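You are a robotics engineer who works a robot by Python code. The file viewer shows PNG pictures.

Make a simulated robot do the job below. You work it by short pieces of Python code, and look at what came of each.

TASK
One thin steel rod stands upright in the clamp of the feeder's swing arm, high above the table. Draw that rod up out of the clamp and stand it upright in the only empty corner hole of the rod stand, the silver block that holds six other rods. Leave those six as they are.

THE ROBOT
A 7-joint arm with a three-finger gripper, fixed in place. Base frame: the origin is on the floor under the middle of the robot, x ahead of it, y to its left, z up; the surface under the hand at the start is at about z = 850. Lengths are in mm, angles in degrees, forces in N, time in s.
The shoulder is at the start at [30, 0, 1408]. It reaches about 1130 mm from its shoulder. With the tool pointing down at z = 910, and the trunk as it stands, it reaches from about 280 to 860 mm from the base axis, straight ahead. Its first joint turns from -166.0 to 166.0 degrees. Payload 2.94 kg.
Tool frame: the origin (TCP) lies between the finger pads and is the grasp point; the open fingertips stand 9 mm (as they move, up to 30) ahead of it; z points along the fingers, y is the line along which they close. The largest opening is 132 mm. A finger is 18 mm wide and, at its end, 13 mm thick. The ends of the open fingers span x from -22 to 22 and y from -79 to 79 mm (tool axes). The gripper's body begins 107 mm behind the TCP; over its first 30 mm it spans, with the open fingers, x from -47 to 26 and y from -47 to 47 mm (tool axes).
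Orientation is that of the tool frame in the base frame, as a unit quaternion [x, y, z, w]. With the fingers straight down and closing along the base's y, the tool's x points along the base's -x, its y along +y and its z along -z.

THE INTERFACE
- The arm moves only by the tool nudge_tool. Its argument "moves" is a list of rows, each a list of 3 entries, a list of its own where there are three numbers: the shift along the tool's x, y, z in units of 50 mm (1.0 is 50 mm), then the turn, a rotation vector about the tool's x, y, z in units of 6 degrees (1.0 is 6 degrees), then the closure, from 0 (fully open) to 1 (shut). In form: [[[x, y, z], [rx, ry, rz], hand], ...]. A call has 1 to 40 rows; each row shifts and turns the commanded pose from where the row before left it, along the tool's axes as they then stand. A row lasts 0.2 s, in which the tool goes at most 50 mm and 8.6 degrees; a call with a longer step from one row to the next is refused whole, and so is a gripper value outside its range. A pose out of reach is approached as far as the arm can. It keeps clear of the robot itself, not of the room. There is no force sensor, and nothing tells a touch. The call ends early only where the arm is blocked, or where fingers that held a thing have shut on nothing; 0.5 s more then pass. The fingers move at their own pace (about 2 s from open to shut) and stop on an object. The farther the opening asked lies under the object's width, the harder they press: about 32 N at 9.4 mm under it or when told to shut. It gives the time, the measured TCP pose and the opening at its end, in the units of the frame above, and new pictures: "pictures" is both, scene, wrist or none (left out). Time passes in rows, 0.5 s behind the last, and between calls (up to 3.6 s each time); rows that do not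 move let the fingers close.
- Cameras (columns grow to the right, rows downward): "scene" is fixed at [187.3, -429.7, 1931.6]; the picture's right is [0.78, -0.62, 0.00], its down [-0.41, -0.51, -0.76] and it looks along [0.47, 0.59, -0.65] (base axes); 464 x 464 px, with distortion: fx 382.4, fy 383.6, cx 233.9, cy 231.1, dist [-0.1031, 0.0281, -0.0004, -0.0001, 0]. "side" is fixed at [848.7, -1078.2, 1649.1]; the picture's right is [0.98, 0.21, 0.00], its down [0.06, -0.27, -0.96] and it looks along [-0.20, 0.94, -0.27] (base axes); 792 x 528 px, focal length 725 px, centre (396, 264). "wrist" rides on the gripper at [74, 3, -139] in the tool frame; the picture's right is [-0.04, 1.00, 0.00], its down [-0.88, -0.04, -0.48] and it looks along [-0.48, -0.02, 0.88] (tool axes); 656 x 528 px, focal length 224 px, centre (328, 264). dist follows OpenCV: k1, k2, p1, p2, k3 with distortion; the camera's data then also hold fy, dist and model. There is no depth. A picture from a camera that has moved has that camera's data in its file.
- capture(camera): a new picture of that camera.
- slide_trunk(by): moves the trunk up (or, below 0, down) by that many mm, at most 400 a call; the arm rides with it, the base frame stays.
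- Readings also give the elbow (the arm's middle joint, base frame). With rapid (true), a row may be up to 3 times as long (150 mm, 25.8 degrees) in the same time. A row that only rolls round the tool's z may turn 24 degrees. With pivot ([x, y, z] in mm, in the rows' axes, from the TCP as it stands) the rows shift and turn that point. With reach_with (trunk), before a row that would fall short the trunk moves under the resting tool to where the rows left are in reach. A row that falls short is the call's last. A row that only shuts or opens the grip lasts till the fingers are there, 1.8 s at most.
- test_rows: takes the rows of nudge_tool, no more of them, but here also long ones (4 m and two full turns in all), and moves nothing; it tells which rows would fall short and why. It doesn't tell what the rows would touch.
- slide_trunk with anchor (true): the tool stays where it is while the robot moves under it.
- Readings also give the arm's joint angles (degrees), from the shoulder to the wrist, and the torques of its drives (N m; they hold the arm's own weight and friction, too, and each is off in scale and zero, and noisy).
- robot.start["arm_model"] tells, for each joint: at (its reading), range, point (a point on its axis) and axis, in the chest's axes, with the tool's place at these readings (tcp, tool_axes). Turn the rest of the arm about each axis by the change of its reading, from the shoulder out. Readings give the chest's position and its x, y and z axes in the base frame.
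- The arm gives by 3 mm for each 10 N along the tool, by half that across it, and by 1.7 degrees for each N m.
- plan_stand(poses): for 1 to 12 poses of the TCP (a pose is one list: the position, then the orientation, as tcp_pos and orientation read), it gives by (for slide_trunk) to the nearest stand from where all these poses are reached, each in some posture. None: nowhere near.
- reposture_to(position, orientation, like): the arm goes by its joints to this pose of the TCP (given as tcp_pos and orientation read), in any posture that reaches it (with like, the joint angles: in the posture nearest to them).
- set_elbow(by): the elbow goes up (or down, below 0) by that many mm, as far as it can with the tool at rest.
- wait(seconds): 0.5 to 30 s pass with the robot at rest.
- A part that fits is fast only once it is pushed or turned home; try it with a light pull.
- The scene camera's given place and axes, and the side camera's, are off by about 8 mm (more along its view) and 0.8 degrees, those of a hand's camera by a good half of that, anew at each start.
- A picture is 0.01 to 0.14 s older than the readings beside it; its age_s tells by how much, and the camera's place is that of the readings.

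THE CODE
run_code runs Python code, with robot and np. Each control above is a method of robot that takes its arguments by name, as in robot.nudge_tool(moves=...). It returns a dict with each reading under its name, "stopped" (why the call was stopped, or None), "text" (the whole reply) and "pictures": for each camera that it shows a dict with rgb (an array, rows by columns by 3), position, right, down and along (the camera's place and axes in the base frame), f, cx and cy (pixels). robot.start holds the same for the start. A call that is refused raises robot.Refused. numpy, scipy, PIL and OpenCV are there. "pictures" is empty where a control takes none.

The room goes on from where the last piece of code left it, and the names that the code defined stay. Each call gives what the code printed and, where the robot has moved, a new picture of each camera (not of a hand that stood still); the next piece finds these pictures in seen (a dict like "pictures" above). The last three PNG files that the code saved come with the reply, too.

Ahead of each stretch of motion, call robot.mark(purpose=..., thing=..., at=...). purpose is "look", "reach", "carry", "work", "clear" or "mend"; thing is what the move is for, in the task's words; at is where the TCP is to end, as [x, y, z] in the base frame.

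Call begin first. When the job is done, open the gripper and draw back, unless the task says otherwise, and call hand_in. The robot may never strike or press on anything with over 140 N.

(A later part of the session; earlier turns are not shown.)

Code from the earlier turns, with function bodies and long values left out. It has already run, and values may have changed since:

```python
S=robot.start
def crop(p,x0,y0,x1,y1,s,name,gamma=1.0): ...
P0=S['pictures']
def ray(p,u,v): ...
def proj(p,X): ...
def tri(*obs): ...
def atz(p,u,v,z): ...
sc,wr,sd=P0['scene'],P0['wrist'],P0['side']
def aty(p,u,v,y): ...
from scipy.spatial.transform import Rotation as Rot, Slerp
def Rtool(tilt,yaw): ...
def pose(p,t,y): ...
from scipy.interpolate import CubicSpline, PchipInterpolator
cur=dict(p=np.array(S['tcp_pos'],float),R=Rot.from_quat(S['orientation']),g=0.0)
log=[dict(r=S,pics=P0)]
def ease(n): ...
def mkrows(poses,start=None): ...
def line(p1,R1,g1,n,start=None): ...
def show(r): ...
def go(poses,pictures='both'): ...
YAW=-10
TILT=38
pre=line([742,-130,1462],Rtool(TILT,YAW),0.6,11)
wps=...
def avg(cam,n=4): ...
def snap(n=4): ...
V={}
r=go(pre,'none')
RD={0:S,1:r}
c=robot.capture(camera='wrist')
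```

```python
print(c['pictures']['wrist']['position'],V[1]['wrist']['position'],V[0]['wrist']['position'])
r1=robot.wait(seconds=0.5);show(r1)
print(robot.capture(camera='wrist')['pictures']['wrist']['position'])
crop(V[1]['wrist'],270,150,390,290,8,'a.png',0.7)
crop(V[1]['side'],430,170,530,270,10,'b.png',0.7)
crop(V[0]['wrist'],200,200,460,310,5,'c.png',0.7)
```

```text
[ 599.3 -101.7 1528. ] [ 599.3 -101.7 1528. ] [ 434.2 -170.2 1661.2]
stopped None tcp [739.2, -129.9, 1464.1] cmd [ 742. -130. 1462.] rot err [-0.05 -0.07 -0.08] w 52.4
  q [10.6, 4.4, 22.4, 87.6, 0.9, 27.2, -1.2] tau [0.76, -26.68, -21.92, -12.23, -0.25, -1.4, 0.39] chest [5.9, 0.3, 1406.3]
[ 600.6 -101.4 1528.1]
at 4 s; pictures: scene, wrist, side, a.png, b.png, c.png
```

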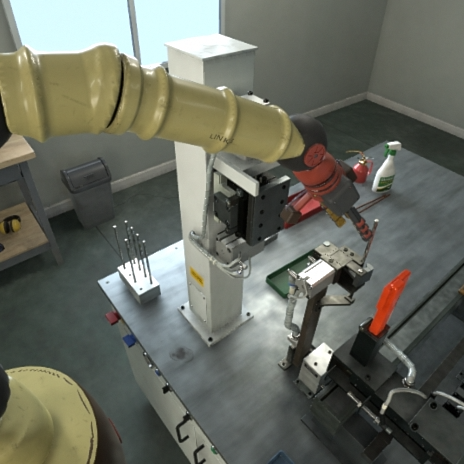

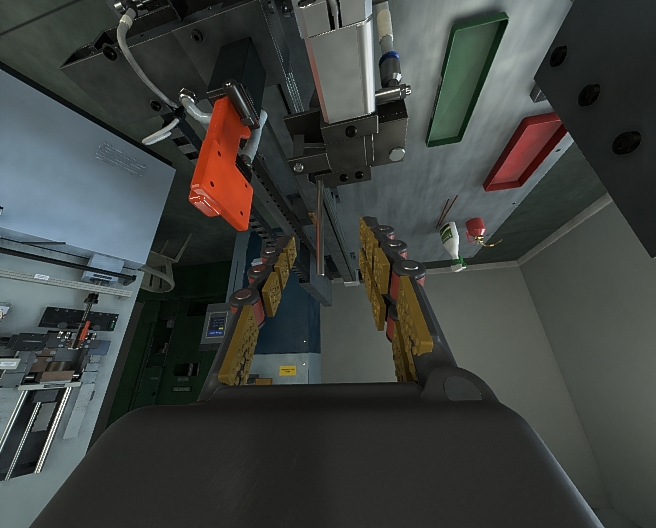

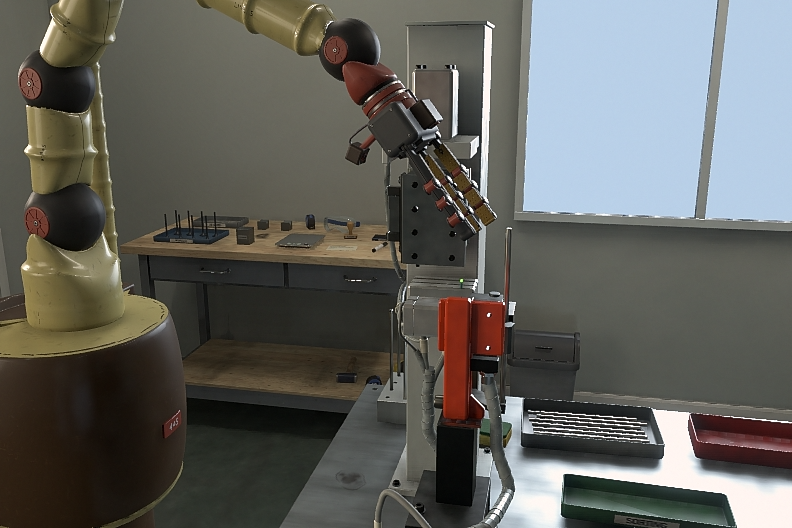

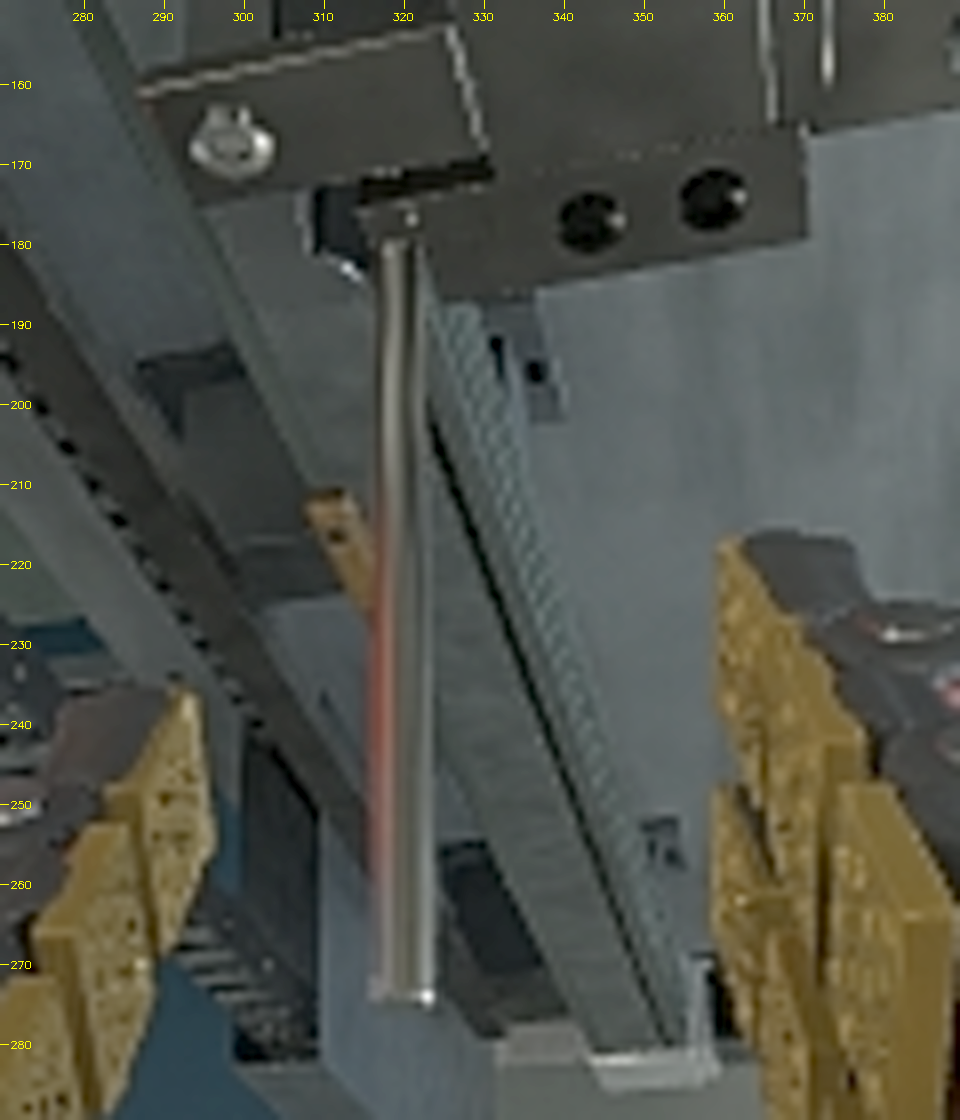

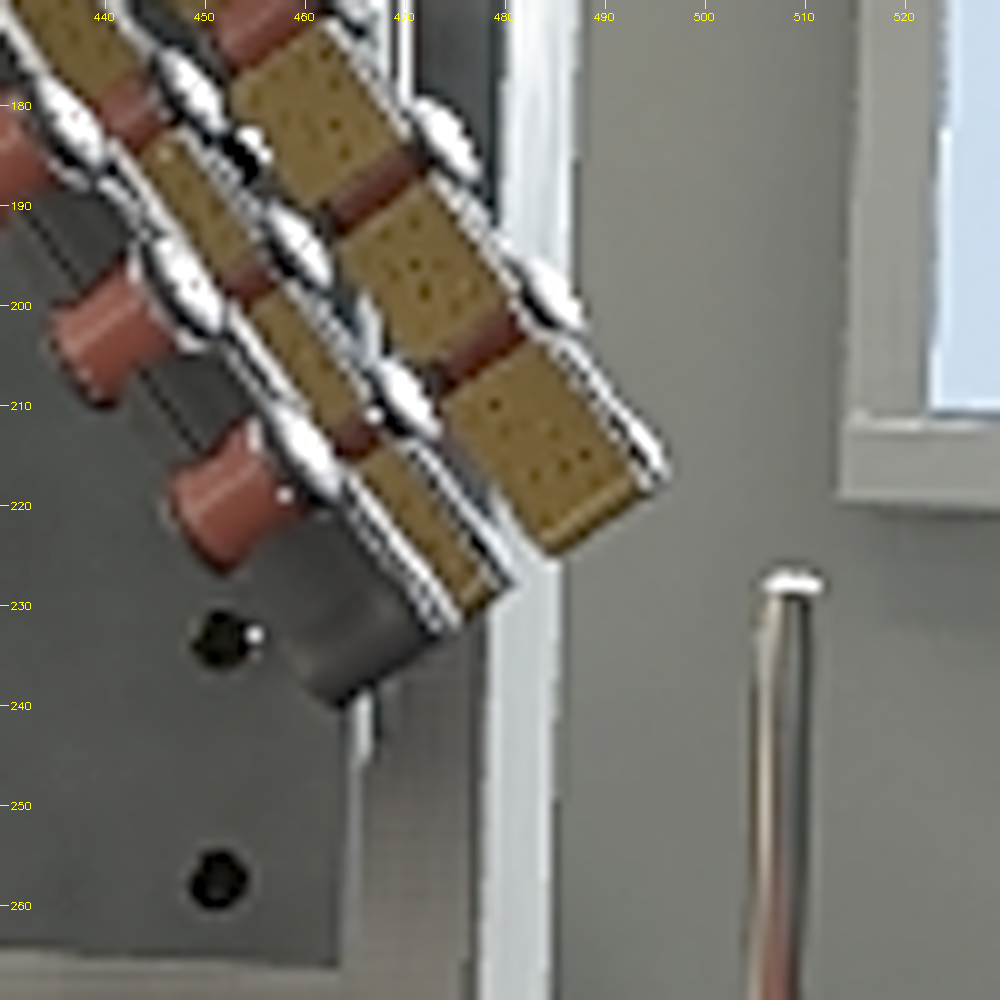

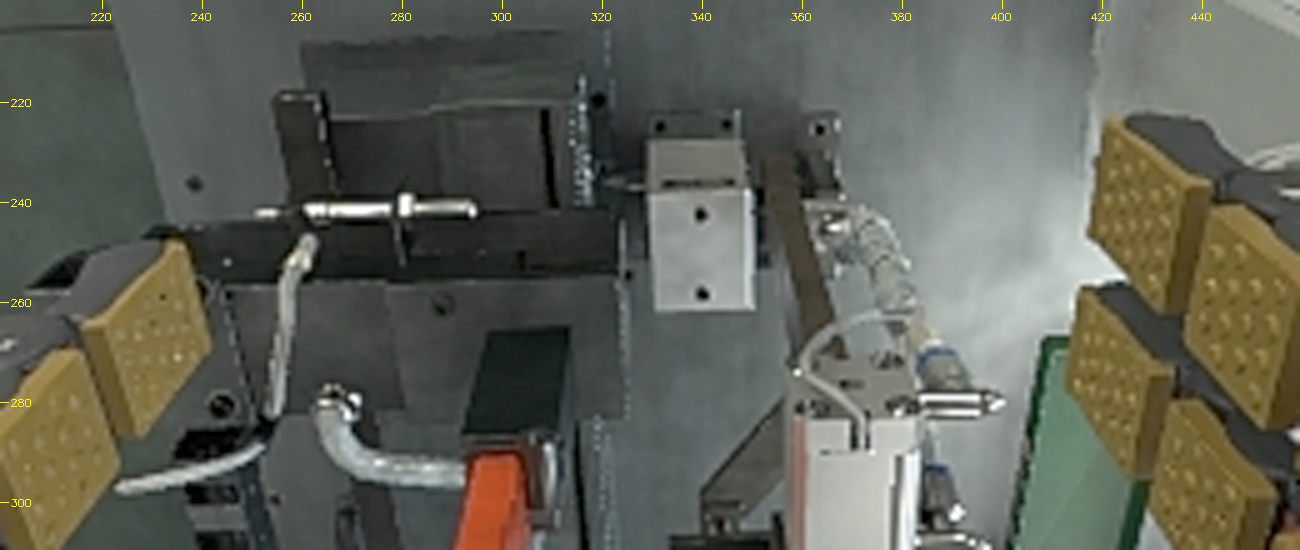

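```python
from scipy.optimize import least_squares
r2=robot.wait(seconds=0.5);show(r2)
V[2]=snap(3);RD[2]=r2
R=Rot.from_quat(r2['orientation']);w=V[2]['wrist']
mt=R.inv().apply(w['position']-r2['tcp_pos']);mA=R.inv().apply([w['right'],w['down'],w['along']]);print(mt,mA.round(4),w['position'])
mR=Rot.from_matrix(mA.T)
def camR(p): return Rot.from_matrix(np.array([p['right'],p['down'],p['along']]).T)
def toolpose(k):
    w=V[k]['wrist'];R=camR(w)*mR.inv();return w['position']-R.apply(mt),R
OBS={ # name: {camera: uv}; integer = wrist view
'hole':{'sc':(140.6,288.5),0:(534.3,155.5),'sd':(387,396.5)},
'hole3':{'sc':(129.5,274.5),0:(563.6,153.6),'sd':(395,381.8)},
'r2base':{'sc':(134.9,281.4),0:(548.9,155),'sd':(391,389)},
'r2top':{'sc':(125.5,239.2),0:(626.7,159.5),'sd':(391,309.5)},
'tscrew':{'sc':(107,282),0:(580,127),'sd':(374.3,388.3)},
'ps1':{'sc':(209.8,338.8),0:(426.7,187.2)},
'ps2':{'sc':(182.2,307.2),0:(475.6,185)},
'top':{'sc':(376.1,220.1),'sd':(508.5,227.9),1:(319.8,274)},
'screw':{'sc':(360,269.9),0:(338.7,333),1:(298.4,167.6)},
'pin':{'sc':(326.3,243),0:(391.2,334.5),1:(396.7,154.4),'sd':(494.3,292.8)},
'b1':{'sc':(351.7,253.8),0:(361.4,341.6),1:(343.4,177.2)},
'b2':{'sc':(345.3,249.3),0:(370,341.5),1:(358.7,174.3)},
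'b3':{'sc':(330.7,260.3),0:(370,321),1:(351,131.3)},
'p4':{'sc':(278.7,228),'sd':(451.2,257.5),1:(556.8,56.6)},
'p3':{'sd':(451.7,233.4),1:(587,95.3)},
'p2':{'sc':(281.6,201.4),'sd':(452.2,210.3),1:(624,143.3)},
'bot':{'sc':(350.5,297),'sd':(502.5,403),0:(344,304)},
}
TOBS=[] # (view, cam, tool point fn, uv)
for X,uv in [((9,-66,9),(235.5,247.5)),((-9,-66,9),(242,268)),((22,66,9),(420.5,223.5)),((4,66,9),(417.3,241.5)),((-4,66,9),(415.8,257)),((-22,66,9),(412.8,275))]: TOBS.append((0,'w',X,uv))
for X,uv in [((9,-26.2,None),(294,235.5)),((-9,-26.2,None),(296.5,254)),((22,26.2,None),(359.3,217)),((4,26.2,None),(359,234)),((-4,26.2,None),(358.6,248.3)),((-22,26.2,None),(358.3,265))]: TOBS.append((1,'w',X,uv))
for X,uv in [((22,66,9),(287.5,169)),((4,66,9),(300.5,169)),((-4,66,9),(305,169.3)),((-22,66,9),(318,169.6))]: TOBS.append((0,'sd',X,uv))
for X,uv in [((-22,26.2,None),(495,218)),((-4,26.2,None),(484.3,225)),((4,26.2,None),(480,228.3))]: TOBS.append((1,'sd',X,uv))
def setcam(p,pos,R):
    q=dict(p);M=R.as_matrix();q.update(position=pos,right=M[:,0],down=M[:,1],along=M[:,2]);return q
def BA(extra=None,verbose=True):
    names=list(OBS);views=sorted({c for o in OBS.values() for c in o if not isinstance(c,str)}|{t[0] for t in TOBS})
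    tp={k:toolpose(k) for k in views}
    def cams(x):
        C={};T={}
        for i,(n,p) in enumerate((('sc',sc),('sd',sd))):
            C[n]=setcam(p,p['position']+x[6*i:6*i+3],Rot.from_rotvec(np.radians(x[6*i+3:6*i+6]))*camR(p))
        m=(mt+x[12:15],Rot.from_rotvec(np.radians(x[15:18]))*mR)
        for j,k in enumerate(views):
            d=x[19+6*j:25+6*j];p,R=tp[k];p=p+d[:3];R=Rot.from_rotvec(np.radians(d[3:]))*R
            T[k]=(p,R);C[k]=setcam(V[k]['wrist'],p+R.apply(m[0]),R*m[1])
        return C,T,m
    n0=19+6*len(views)
    sig=np.array(([7]*3+[.6]*3)*2+[4]*3+[.4]*3+[4]+([.5]*3+[.05]*3)*len(views))
    C,T,m=cams(np.zeros(n0))
    x0=np.concatenate([np.zeros(n0)]+[tri(*[(C[c],*uv) for c,uv in OBS[n].items()])[0] for n in names])
    def res(x):
        C,T,m=cams(x);o=[x[:n0]/sig];Pn=dict(zip(names,x[n0:].reshape(-1,3)))
        for n in names:
            for c,uv in OBS[n].items(): o.append((proj(C[c],Pn[n])-uv)/0.35)
        for k,c,X,uv in TOBS:
            X=[X[0],X[1],27+x[18] if X[2] is None else X[2]]
            o.append((proj(C[k if c=='w' else c],T[k][0]+T[k][1].apply(X))-uv)/0.8)
        if extra: o.append(extra(Pn))
        return np.concatenate(o)
    s=least_squares(res,x0,loss='soft_l1',f_scale=2);x=s.x
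    C,T,m=cams(x);Pn=dict(zip(names,x[n0:].reshape(-1,3)))
    if verbose:
        print('cost',s.cost,'cam',x[:19].round(2));print(x[19:n0].reshape(-1,6).round(2))
        for n in names: print(n,Pn[n].round(1),{c:(proj(C[c],Pn[n])-uv).round(1).tolist() for c,uv in OBS[n].items()})
    return C,T,m,Pn,x
C,T,M,PN,x=BA()
print([(proj(C[k if c=='w' else c],T[k][0]+T[k][1].apply([X[0],X[1],27+x[18] if X[2] is None else X[2]]))-uv).round(1).tolist() for k,c,X,uv in TOBS])
```

```text
stopped None tcp [739.2, -130.0, 1464.1] cmd [ 742. -130. 1462.] rot err [-0.05 -0.07 -0.08] w 52.4
  q [10.6, 4.5, 22.4, 87.6, 0.9, 27.2, -1.2] tau [0.83, -26.06, -22.13, -12.48, -0.28, -1.34, 0.33] chest [5.8, 0.3, 1406.3]
[  71.95857898    3.8460375  -137.5438145 ] [[-0.045   0.999  -0.0017]
 [-0.8784 -0.0403 -0.4762]
 [-0.4758 -0.0199  0.8792]] [ 600.6 -101.4 1528. ]
cost 34.03905507010798 cam [ 3.13 -1.49  0.52 -0.4  -0.58 -0.28  3.51  0.77 -5.33  0.99  0.32  0.09
  1.2   1.16 -4.24  0.25  0.06  0.36  1.9 ]
[[ 0.24 -0.24 -0.17 -0.01 -0.   -0.03]
 [-0.28  0.25  0.2  -0.    0.    0.01]]
hole [496.3 448.1 911.7] {'sc': [0.1, 0.1], 0: [0.1, 0.0], 'sd': [-0.0, 0.0]}
hole3 [496.2 533.9 911.5] {'sc': [-0.2, -0.1], 0: [-0.0, 0.3], 'sd': [-0.2, 0.1]}
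r2base [496.5 490.6 911.8] {'sc': [0.1, -0.1], 0: [-0.0, -0.1], 'sd': [0.0, 0.0]}
r2top [ 497.4  490.5 1112.7] {'sc': [-0.1, -0.0], 0: [-0.1, -0.1], 'sd': [0.1, -0.1]}
tscrew [427.2 600.8 858.1] {'sc': [0.1, 0.0], 0: [0.0, -0.0], 'sd': [-0.0, 0.0]}
ps1 [579.1 152.8 877.6] {'sc': [0.1, 0.0], 0: [0.1, -0.1]}
ps2 [580.8 317.2 873.4] {'sc': [0.1, 0.1], 0: [0.1, -0.0]}
top [ 798.  -150.4 1450.7] {'sc': [-0.0, -0.1], 'sd': [-0.1, 0.3], 1: [0.0, 0.2]}
screw [ 767.7 -165.1 1335.9] {'sc': [0.2, -0.0], 0: [0.2, 0.1], 1: [-0.1, -0.1]}
pin [ 776.2  -60.9 1335.6] {'sc': [0.2, -0.1], 0: [-0.1, -0.1], 1: [0.1, -0.1], 'sd': [0.1, -0.1]}
b1 [ 796.6 -119.8 1332.9] {'sc': [-0.1, -0.1], 0: [-0.2, 0.0], 1: [0.1, -0.0]}
b2 [ 795.3 -101.9 1334.3] {'sc': [-0.0, 0.0], 0: [0.0, -0.1], 1: [0.0, 0.1]}
b3 [ 740.9 -104.  1333.9] {'sc': [-0.0, 0.1], 0: [-0.0, 0.2], 1: [0.0, -0.0]}
p4 [ 700.5   25.6 1363.3] {'sc': [-0.2, -0.1], 'sd': [0.2, -0.2], 1: [-0.1, -0.1]}
p3 [ 700.3   25.2 1402. ] {'sd': [-0.0, 0.0], 1: [0.0, 0.0]}
p2 [ 700.6   25.2 1438.8] {'sc': [0.1, 0.1], 'sd': [0.1, -0.1], 1: [0.0, -0.0]}
bot [ 799.3 -148.4 1204.4] {'sc': [-0.3, 0.1], 'sd': [0.2, -0.1], 0: [-0.3, -0.1]}
[[1.0, -0.1], [0.2, 0.7], [-0.1, -2.0], [-0.4, 3.9], [-0.4, -1.8], [-0.5, 0.8], [0.1, -0.5], [0.2, 1.0], [0.0, -1.0], [-0.0, 3.8], [0.2, -1.5], [0.3, 0.8], [0.3, -0.3], [-0.6, 0.0], [0.3, -0.1], [-0.5, -0.1], [-0.4, 0.3], [-0.1, 0.6], [-0.4, 0.5]]
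at 4 s; pictures: scene, wrist, side
```

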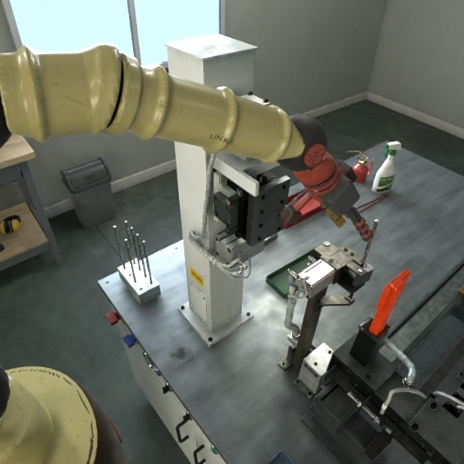

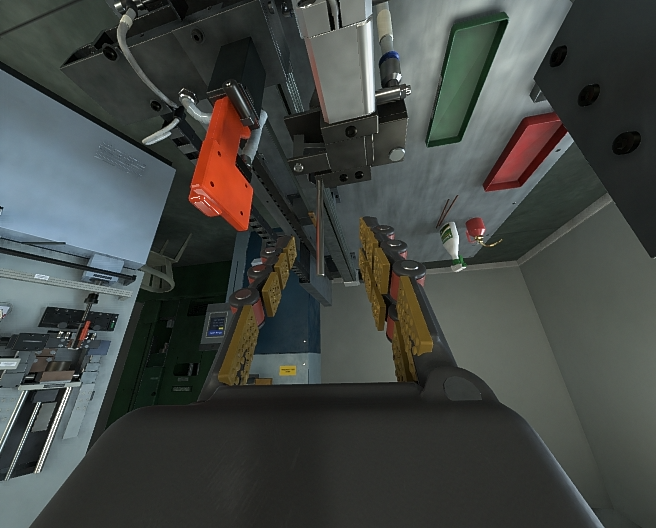

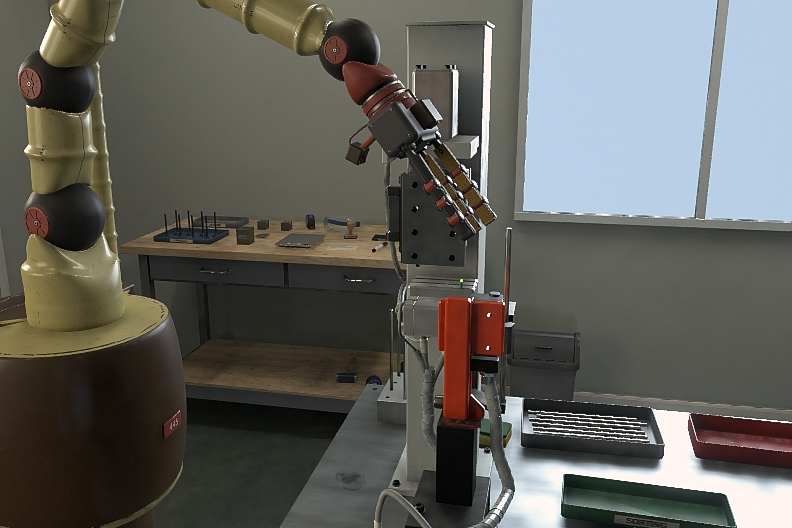

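```python
Rg=Rtool(TILT,YAW)
tg=np.array([798.1,-150.3,1416])-Rg.apply([0,0,4])
off=cur['p']-np.array(r2['tcp_pos'])
robot.mark(purpose='reach',thing='thin steel rod in the clamp',at=tg.round().tolist())
ps=line(tg+off,Rg,0.78,6)
ps=[(p,R,0.6 if i<2 else 0.78) for i,(p,R,g) in enumerate(ps)]
r=go(ps,'none')
r=robot.wait(seconds=0.5);show(r);print(tg)
V[3]=snap(3);RD[3]=r
def wcam(k):
    p,R=toolpose(k);return setcam(V[k]['wrist'],p+R.apply(M[0]),R*M[1])
print(toolpose(3)[0],proj(wcam(3),PN['top']),proj(wcam(3),toolpose(3)[0]))
crop(V[3]['wrist'],260,130,400,310,6,'a.png',0.7)
crop(V[3]['side'],450,190,550,310,8,'b.png',0.7)
```

```text
stopped None tcp [795.7, -150.6, 1418.7] cmd [ 798.5 -149.9 1417.1] rot err [-0.01 -0.07 -0.19] w 28.6
  q [11.6, 13.9, 22.4, 80.1, 2.3, 25.3, -3.1] tau [0.89, -31.35, -23.12, -12.06, -0.28, -1.41, 0.4] chest [7.6, -0.0, 1406.4]
stopped None tcp [796.9, -151.6, 1418.4] cmd [ 798.5 -149.9 1417.1] rot err [-0.    0.04 -0.2 ] w 28.6
  q [11.6, 14.1, 22.4, 79.9, 2.3, 25.3, -3.2] tau [0.74, -31.43, -23.75, -11.5, -0.19, -1.49, 0.36] chest [7.6, -0.0, 1406.4]
[ 795.67476722 -149.87236603 1419.15204301]
[ 797.09319099 -151.40781261 1417.88872972] [329.93218727 305.77065238] [326.77912343 259.89735928]
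at 6 s; pictures: scene, wrist, side, a.png, b.png
```

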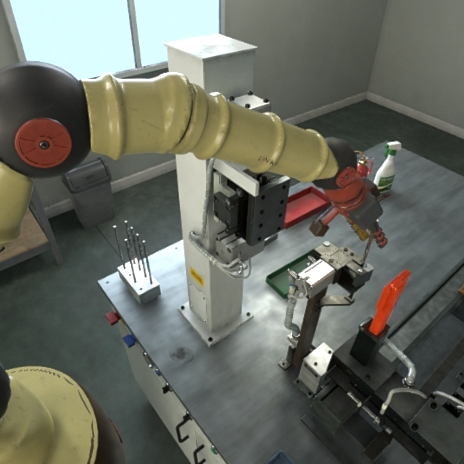

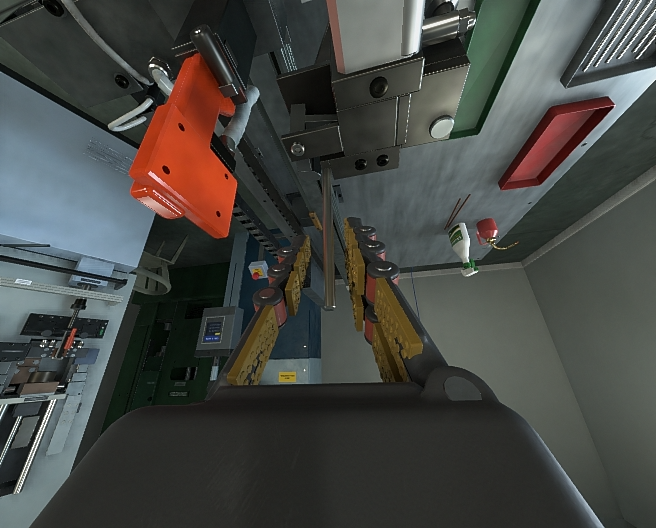

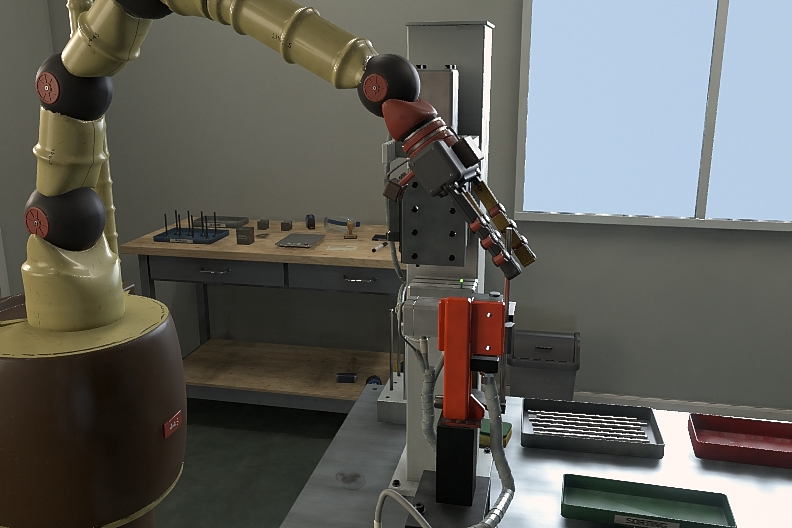

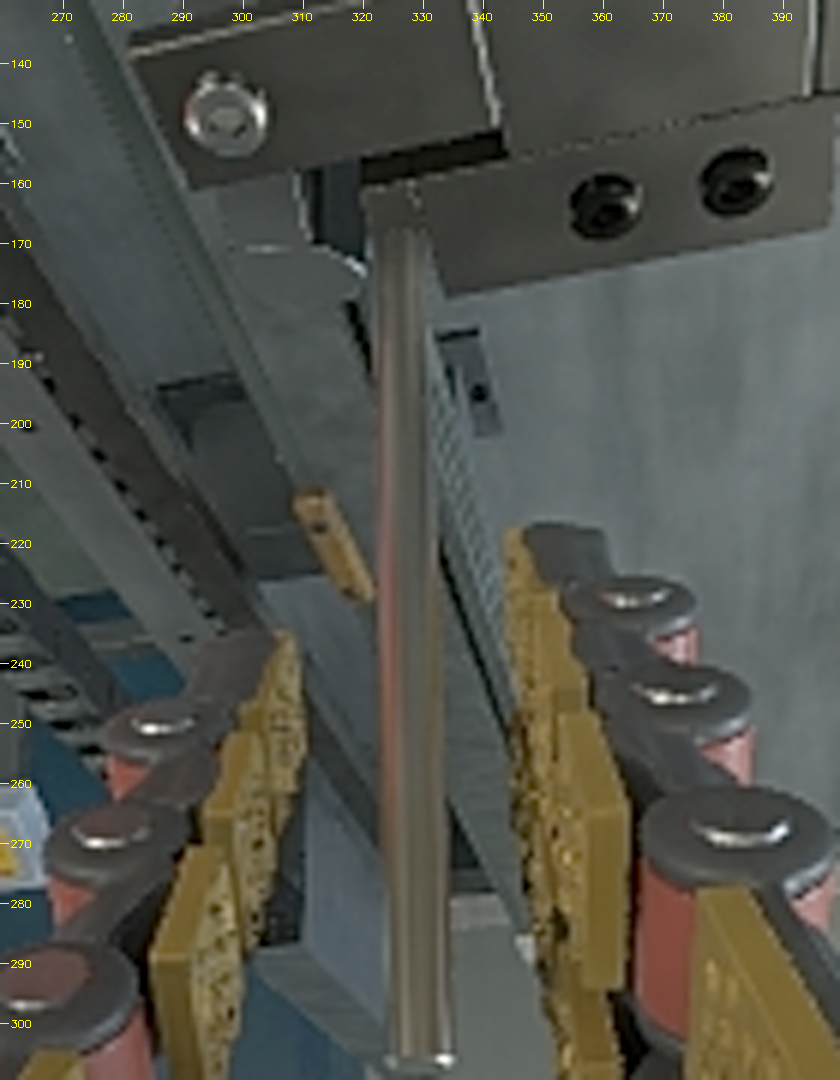

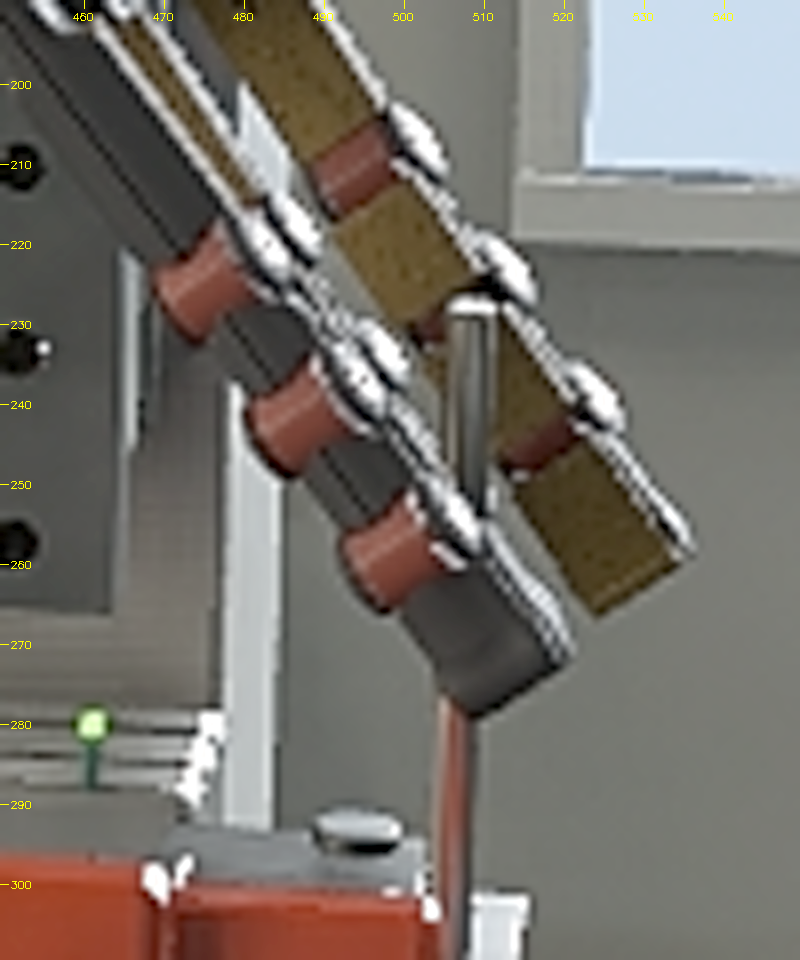

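```python
p1=cur['p']+Rg.apply([0,0.9,0])
robot.mark(purpose='reach',thing='thin steel rod in the clamp',at=[797,-151,1418])
r=go([(p1,Rg,0.86),(p1,Rg,1.0),(p1,Rg,1.0)],'none')
V[4]=snap(3);RD[4]=r
print(toolpose(4)[0],proj(wcam(4),PN['top']))
crop(V[4]['wrist'],260,130,400,320,5,'a.png',0.7)
crop(V[4]['side'],450,190,550,420,4,'b.png',0.7)
```

```text
stopped None tcp [796.9, -150.2, 1419.0] cmd [ 798.6 -149.  1417.1] rot err [ 0.32  0.01 -0.08] w 7.5
  q [11.6, 14.1, 22.3, 79.8, 2.7, 25.6, -3.3] tau [1.83, -31.23, -23.61, -11.72, -0.4, -1.36, 0.24] chest [7.3, 0.2, 1406.4]
[ 795.95934088 -150.2241797  1419.08593756] [328.68018002 304.45501903]
at 8 s; pictures: scene, wrist, side, a.png, b.png
```

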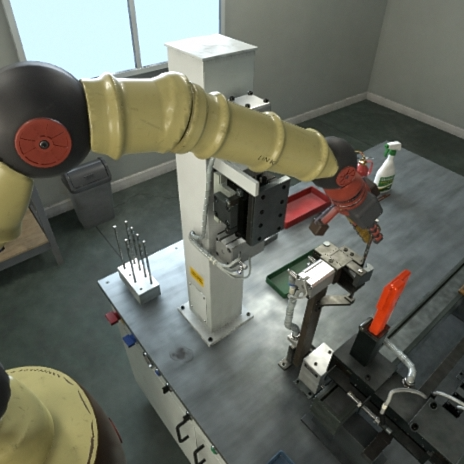

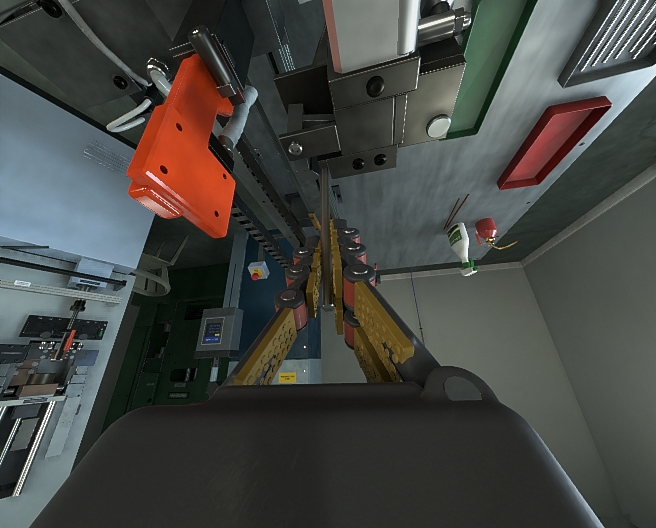

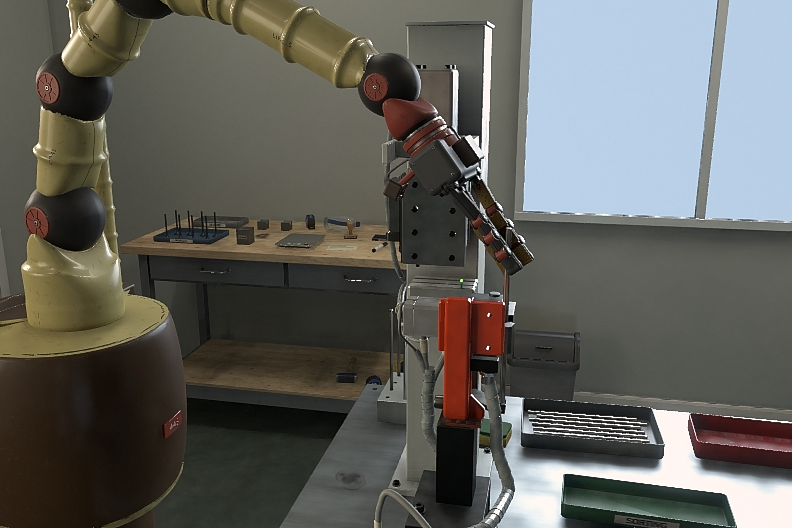

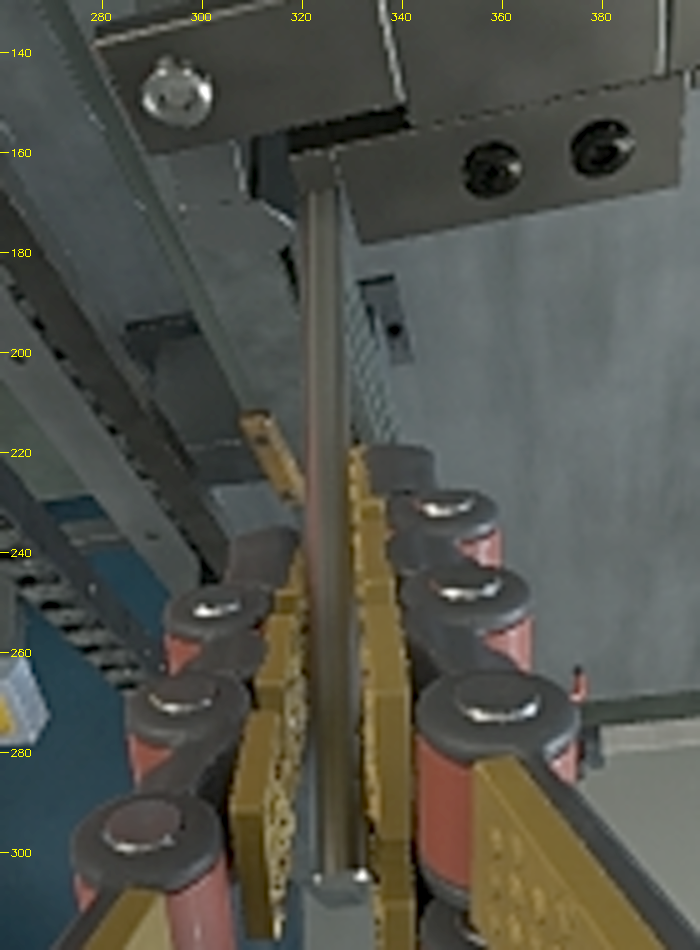

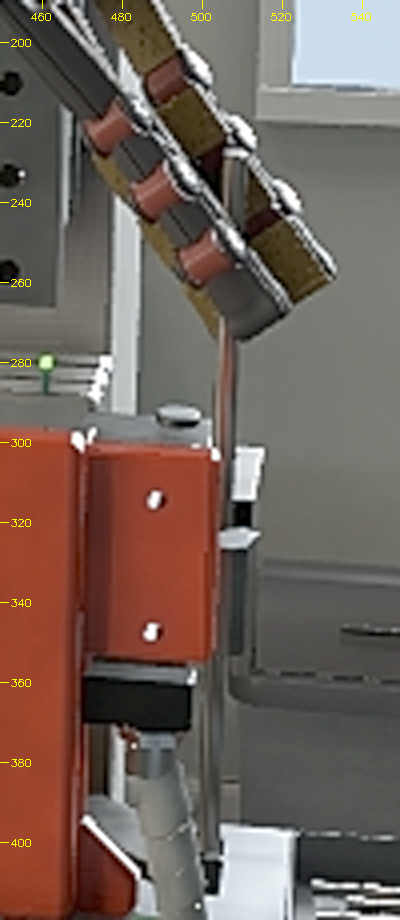

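```python
p1=cur['p']+[0,0,180]
robot.mark(purpose='work',thing='draw the rod up out of the clamp',at=[797,-150,1599])
r=go(line(p1,Rg,1.0,18),'none')
r=robot.wait(seconds=0.5);show(r)
V[5]=snap(4);RD[5]=r
p4,R4=toolpose(4);p5,R5=toolpose(5)
for n in ('top','bot'):
    X=p5+R5.apply(R4.inv().apply(PN[n]-p4));print(n,X.round(1),proj(wcam(5),X),proj(C['sd'],X),proj(C['sc'],X))
crop(V[5]['wrist'],280,50,380,320,4,'a.png',0.7)
crop(V[5]['side'],460,70,560,320,4,'b.png',0.7)
crop(V[5]['scene'],340,140,430,280,7,'c.png',0.7)
```

```text
stopped None tcp [796.0, -151.0, 1598.9] cmd [ 798.6 -149.  1597.1] rot err [0.04 0.14 0.05] w 7.1
  q [11.6, 14.6, 11.9, 67.9, 1.3, 47.4, -2.0] tau [0.9, -30.58, -23.48, -13.35, -0.26, -1.43, 0.44] chest [7.3, -0.0, 1406.4]
stopped None tcp [796.3, -150.9, 1598.6] cmd [ 798.6 -149.  1597.1] rot err [0.04 0.14 0.05] w 7.1
  q [11.6, 14.6, 11.9, 67.9, 1.3, 47.3, -1.9] tau [0.45, -31.52, -23.13, -12.75, -0.19, -1.57, 0.31] chest [7.4, -0.0, 1406.4]
top [ 798.2 -150.9 1631.2] [328.68018002 304.45501903] [514.0030003   84.10732917] [401.36349581 139.80951875]
bot [ 799.3 -150.1 1384.9] [323.18219819  85.13679476] [507.52847055 277.21993838] [368.65762082 243.45202328]
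at 13 s; pictures: scene, wrist, side, a.png, b.png, c.png
```

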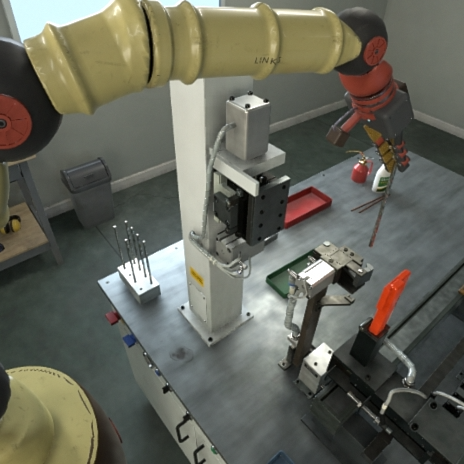

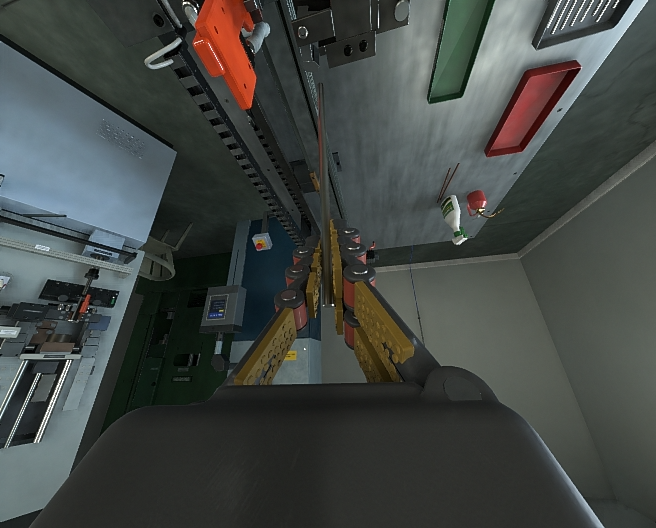

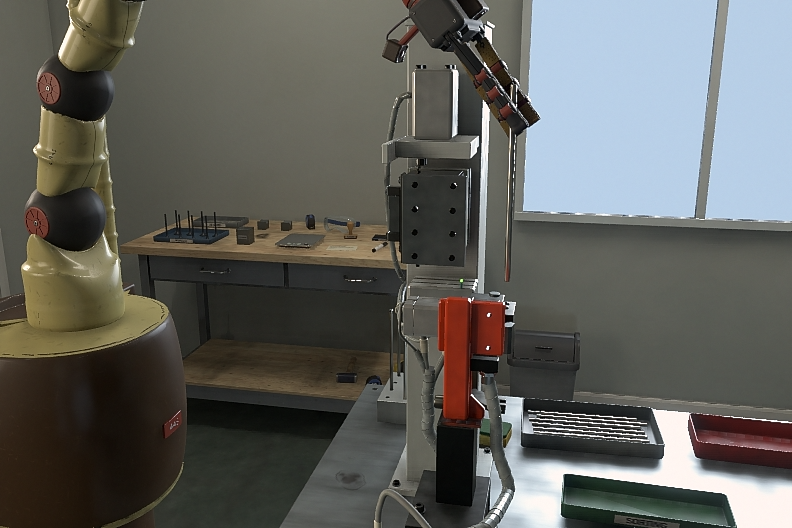

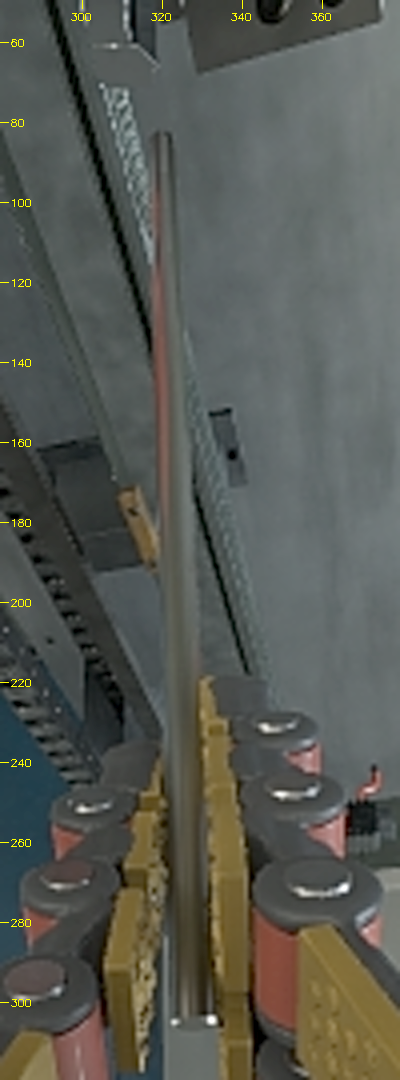

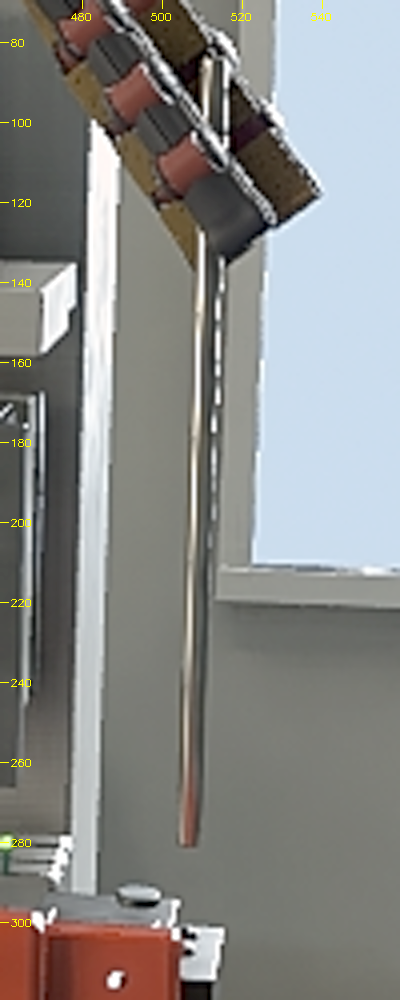

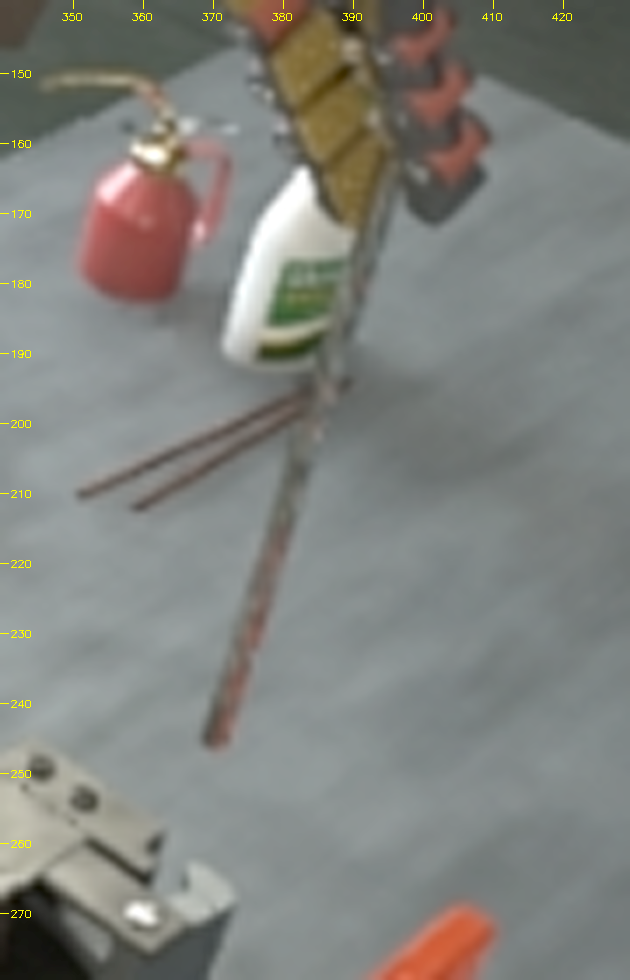

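```python
OBS['top'][3]=(329.8,306.7);OBS['screw'][3]=(297.4,149.2);OBS['b1'][3]=(360.4,163.9);OBS['b2'][3]=(382.2,159.7)
OBS['tip5']={5:(320.4,85.3),'sd':(506.8,280.2),'sc':(370.4,245.2)}
OBS['top5']={5:(328,304.5),'sd':(513.7,84.2)}
del OBS['bot']
TOBS=[(k,c,((np.sign(X[0])*1.8 if abs(X[0])==4 else X[0]),X[1],X[2]) if c=='w' else X,uv) for k,c,X,uv in TOBS]
C,T,M,PN,x=BA()
tipT=T[5][1].inv().apply(PN['tip5']-T[5][0]);topT=T[5][1].inv().apply(PN['top5']-T[5][0])
print(tipT,topT,np.linalg.norm(tipT-topT),PN['top5']-PN['tip5'])
def upright(R):
    a=R.apply(topT-tipT);a/=np.linalg.norm(a);v=np.cross(a,[0,0,1]);return Rot.from_rotvec(v)*R
Rp=upright(Rtool(TILT,0))
hover=PN['hole']+[0,0,35]-Rp.apply(tipT);print(hover)
def spline(W,R1,g,n,ramp=0.25):
    W=np.array(W,float);d=np.r_[0,np.cumsum(np.linalg.norm(np.diff(W,axis=0),axis=1))]
    cs=CubicSpline(d,W,bc_type='natural');t=(np.arange(n)+.5)/n
    v=np.sin(np.pi/2*np.clip(np.minimum(t,1-t)/ramp,0,1));s=np.cumsum(v)/v.sum()
    sl=Slerp([0,1],Rot.concatenate([cur['R'],R1]))
    return [(cs(a*d[-1]),sl(min(a,1)),g) for a in s]
path=spline([cur['p'],[660,-150,1605],[530,-105,1585],[470,40,1510],[465,220,1390],[480,380,1255],hover],Rp,1.0,32)
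print(np.array([p for p,_,_ in path]).round())
print(max(np.linalg.norm(r_[0]) for r_ in mkrows(path))*50)
print(robot.test_rows(moves=mkrows(path))['text'])
print('cable',tri((C['sc'],192,234),(C[0],551,226)),'bracket',tri((C['sc'],257,183),(C[0],531,340),(C['sd'],382,145)))
```

```text
cost 60.904930629142186 cam [ 2.67 -0.72  0.54 -0.56 -0.68 -0.22  5.46  0.27 -3.16  0.87  0.33  0.17
  1.67  1.63 -4.28  0.44 -0.02  0.3   2.12]
[[ 0.36 -0.3  -0.21 -0.01 -0.   -0.03]
 [ 0.12  0.29  0.33 -0.01 -0.    0.01]
 [-0.4   0.27 -0.23  0.01  0.   -0.  ]
 [-0.13 -0.26  0.13 -0.01  0.01 -0.  ]]
hole [496.3 445.  910.9] {'sc': [0.1, 0.1], 0: [0.1, 0.0], 'sd': [-0.0, 0.0]}
hole3 [496.1 530.6 910.6] {'sc': [-0.2, -0.1], 0: [-0.0, 0.3], 'sd': [-0.2, 0.1]}
r2base [496.5 487.5 911. ] {'sc': [0.1, -0.0], 0: [-0.0, -0.1], 'sd': [0.1, -0.0]}
r2top [ 497.2  488.1 1111.6] {'sc': [-0.1, -0.1], 0: [-0.1, -0.0], 'sd': [0.1, -0.1]}
tscrew [427.2 596.8 857.3] {'sc': [0.1, 0.0], 0: [0.0, -0.0], 'sd': [0.0, 0.0]}
ps1 [579.4 150.3 877.7] {'sc': [0.1, 0.0], 0: [0.1, -0.1]}
ps2 [580.9 314.2 873.5] {'sc': [0.1, 0.0], 0: [0.1, -0.0]}
top [ 798.7 -150.3 1450.7] {'sc': [0.0, -0.2], 'sd': [-0.1, 0.2], 1: [0.2, 0.1], 3: [-0.1, -0.0]}
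screw [ 768.5 -165.6 1335.9] {'sc': [0.3, -0.0], 0: [0.2, 0.2], 1: [0.0, 0.1], 3: [-0.0, -0.2]}
pin [ 776.7  -61.2 1335.3] {'sc': [0.2, -0.1], 0: [-0.2, -0.1], 1: [0.1, -0.1], 'sd': [0.1, -0.1]}
b1 [ 796.7 -120.2 1333.1] {'sc': [-0.1, -0.0], 0: [-0.3, -0.0], 1: [0.0, -0.1], 3: [0.1, 0.1]}
b2 [ 795.6 -102.4 1334.3] {'sc': [-0.0, 0.1], 0: [-0.1, -0.1], 1: [-0.1, 0.1], 3: [0.2, 0.0]}
b3 [ 741.3 -104.3 1333.7] {'sc': [-0.1, 0.1], 0: [-0.0, 0.2], 1: [0.0, -0.0]}
p4 [ 700.8   25.4 1362.8] {'sc': [-0.1, -0.2], 'sd': [0.2, -0.2], 1: [-0.1, -0.1]}
p3 [ 700.6   25.1 1401.5] {'sd': [-0.0, 0.0], 1: [0.0, 0.0]}
p2 [ 700.9   25.2 1438.3] {'sc': [0.2, 0.0], 'sd': [0.0, -0.0], 1: [0.0, -0.0]}
tip5 [ 799.9 -154.6 1382.2] {5: [-0.2, -0.1], 'sd': [0.3, -0.2], 'sc': [-0.4, 0.2]}
top5 [ 798.5 -151.5 1631.1] {5: [0.0, 0.1], 'sd': [-0.0, 0.1]}
[130.08385014  -2.26920928 174.35993619] [-2.13506878e+01  1.03953069e-03 -2.31952494e+01] 248.92895508402938 [ -1.34283538   3.06875703 248.90641656]
[ 493.49443089  445.33180061 1163.38402225]
[[ 795. -149. 1597.]
 [ 784. -150. 1598.]
 [ 767. -151. 1600.]
 [ 743. -152. 1602.]
 [ 714. -153. 1604.]
 [ 680. -152. 1605.]
 [ 643. -148. 1605.]
 [ 604. -140. 1602.]
 [ 568. -128. 1596.]
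 [ 537. -110. 1588.]
 [ 512.  -86. 1576.]
 [ 495.  -57. 1561.]
 [ 482.  -24. 1545.]
 [ 474.   11. 1526.]
 [ 469.   45. 1507.]
 [ 466.   79. 1487.]
 [ 464.  111. 1466.]
 [ 463.  142. 1445.]
 [ 463.  173. 1424.]
 [ 464.  203. 1402.]
 [ 466.  234. 1380.]
 [ 468.  264. 1358.]
 [ 470.  294. 1335.]
 [ 473.  324. 1311.]
 [ 476.  351. 1285.]
 [ 479.  376. 1259.]
 [ 483.  397. 1234.]
 [ 486.  414. 1210.]
 [ 489.  428. 1191.]
 [ 492.  437. 1176.]
 [ 493.  443. 1166.]
 [ 493.  445. 1163.]]
40.03514280345664
every row is in reach
cable (array([ 580.3,  212.9, 1281.6]), [2.1, 2.1]) bracket (array([ 594. ,   -2.4, 1536. ]), [6.9, 10.9, 4.0])
at 13 s; pictures: scene, wrist, side
```

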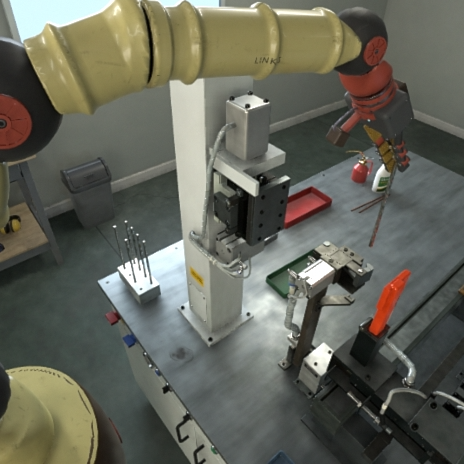

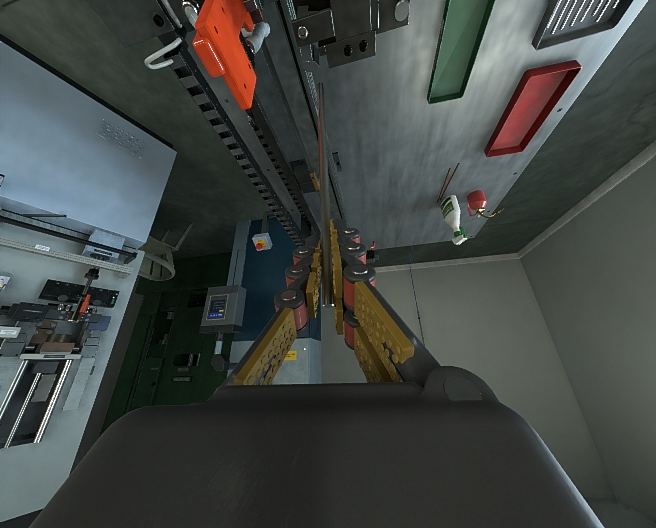

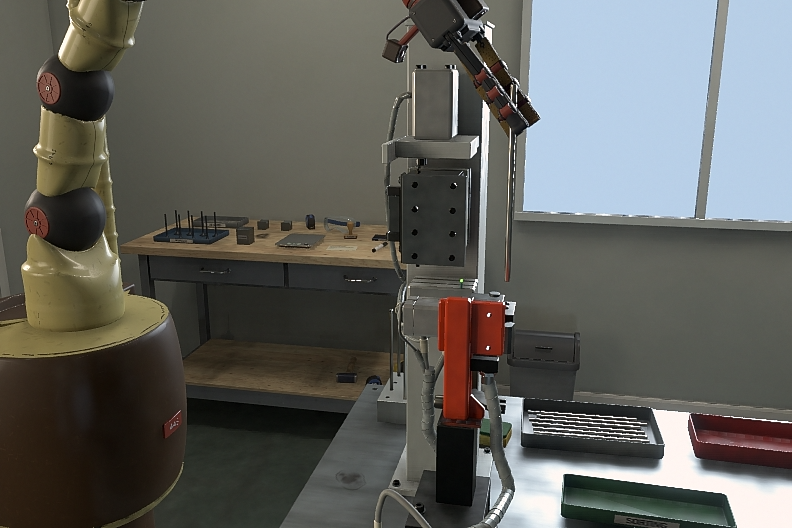

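```python
robot.mark(purpose='carry',thing='rod to the empty corner hole of the rod stand',at=[494,445,1079])
r=go(path,'none')
r=robot.wait(seconds=0.5);show(r)
V[6]=snap(4);RD[6]=r
print(toolpose(6)[0],{n:proj(wcam(6),PN[n]).round(1).tolist() for n in ('hole','hole3','r2base','r2top','ps2','ps1','tscrew')})
crop(V[6]['wrist'],280,30,460,130,6,'a.png',0.9)
crop(V[6]['side'],340,260,430,430,6,'b.png',0.7)
crop(V[6]['scene'],90,200,180,315,8,'c.png',1)
```

```text
stopped None tcp [495.7, 446.3, 1165.7] cmd [ 493.5  445.3 1163.4] rot err [-0.01 -0.09 -0.07] w 7.1
  q [-55.9, 7.0, 58.3, 77.4, -68.3, 32.8, 114.5] tau [0.66, -28.2, -23.2, -8.27, -1.12, 0.77, 0.4] chest [5.6, 6.0, 1406.6]
stopped None tcp [495.6, 446.1, 1165.6] cmd [ 493.5  445.3 1163.4] rot err [-0.09 -0.09 -0.21] w 7.1
  q [-55.9, 7.0, 58.3, 77.4, -68.3, 32.8, 114.5] tau [1.39, -28.3, -22.88, -8.65, -1.3, 0.69, 0.4] chest [5.6, 6.0, 1406.6]
[ 493.76154535  444.8560854  1165.21567941] {'hole': [320.9, 65.9], 'hole3': [393.8, 60.0], 'r2base': [356.9, 63.4], 'r2top': [378.0, 199.8], 'ps2': [243.5, 122.6], 'ps1': [143.2, 130.3], 'tscrew': [469.5, -62.1]}
at 20 s; pictures: scene, wrist, side, a.png, b.png, c.png
```

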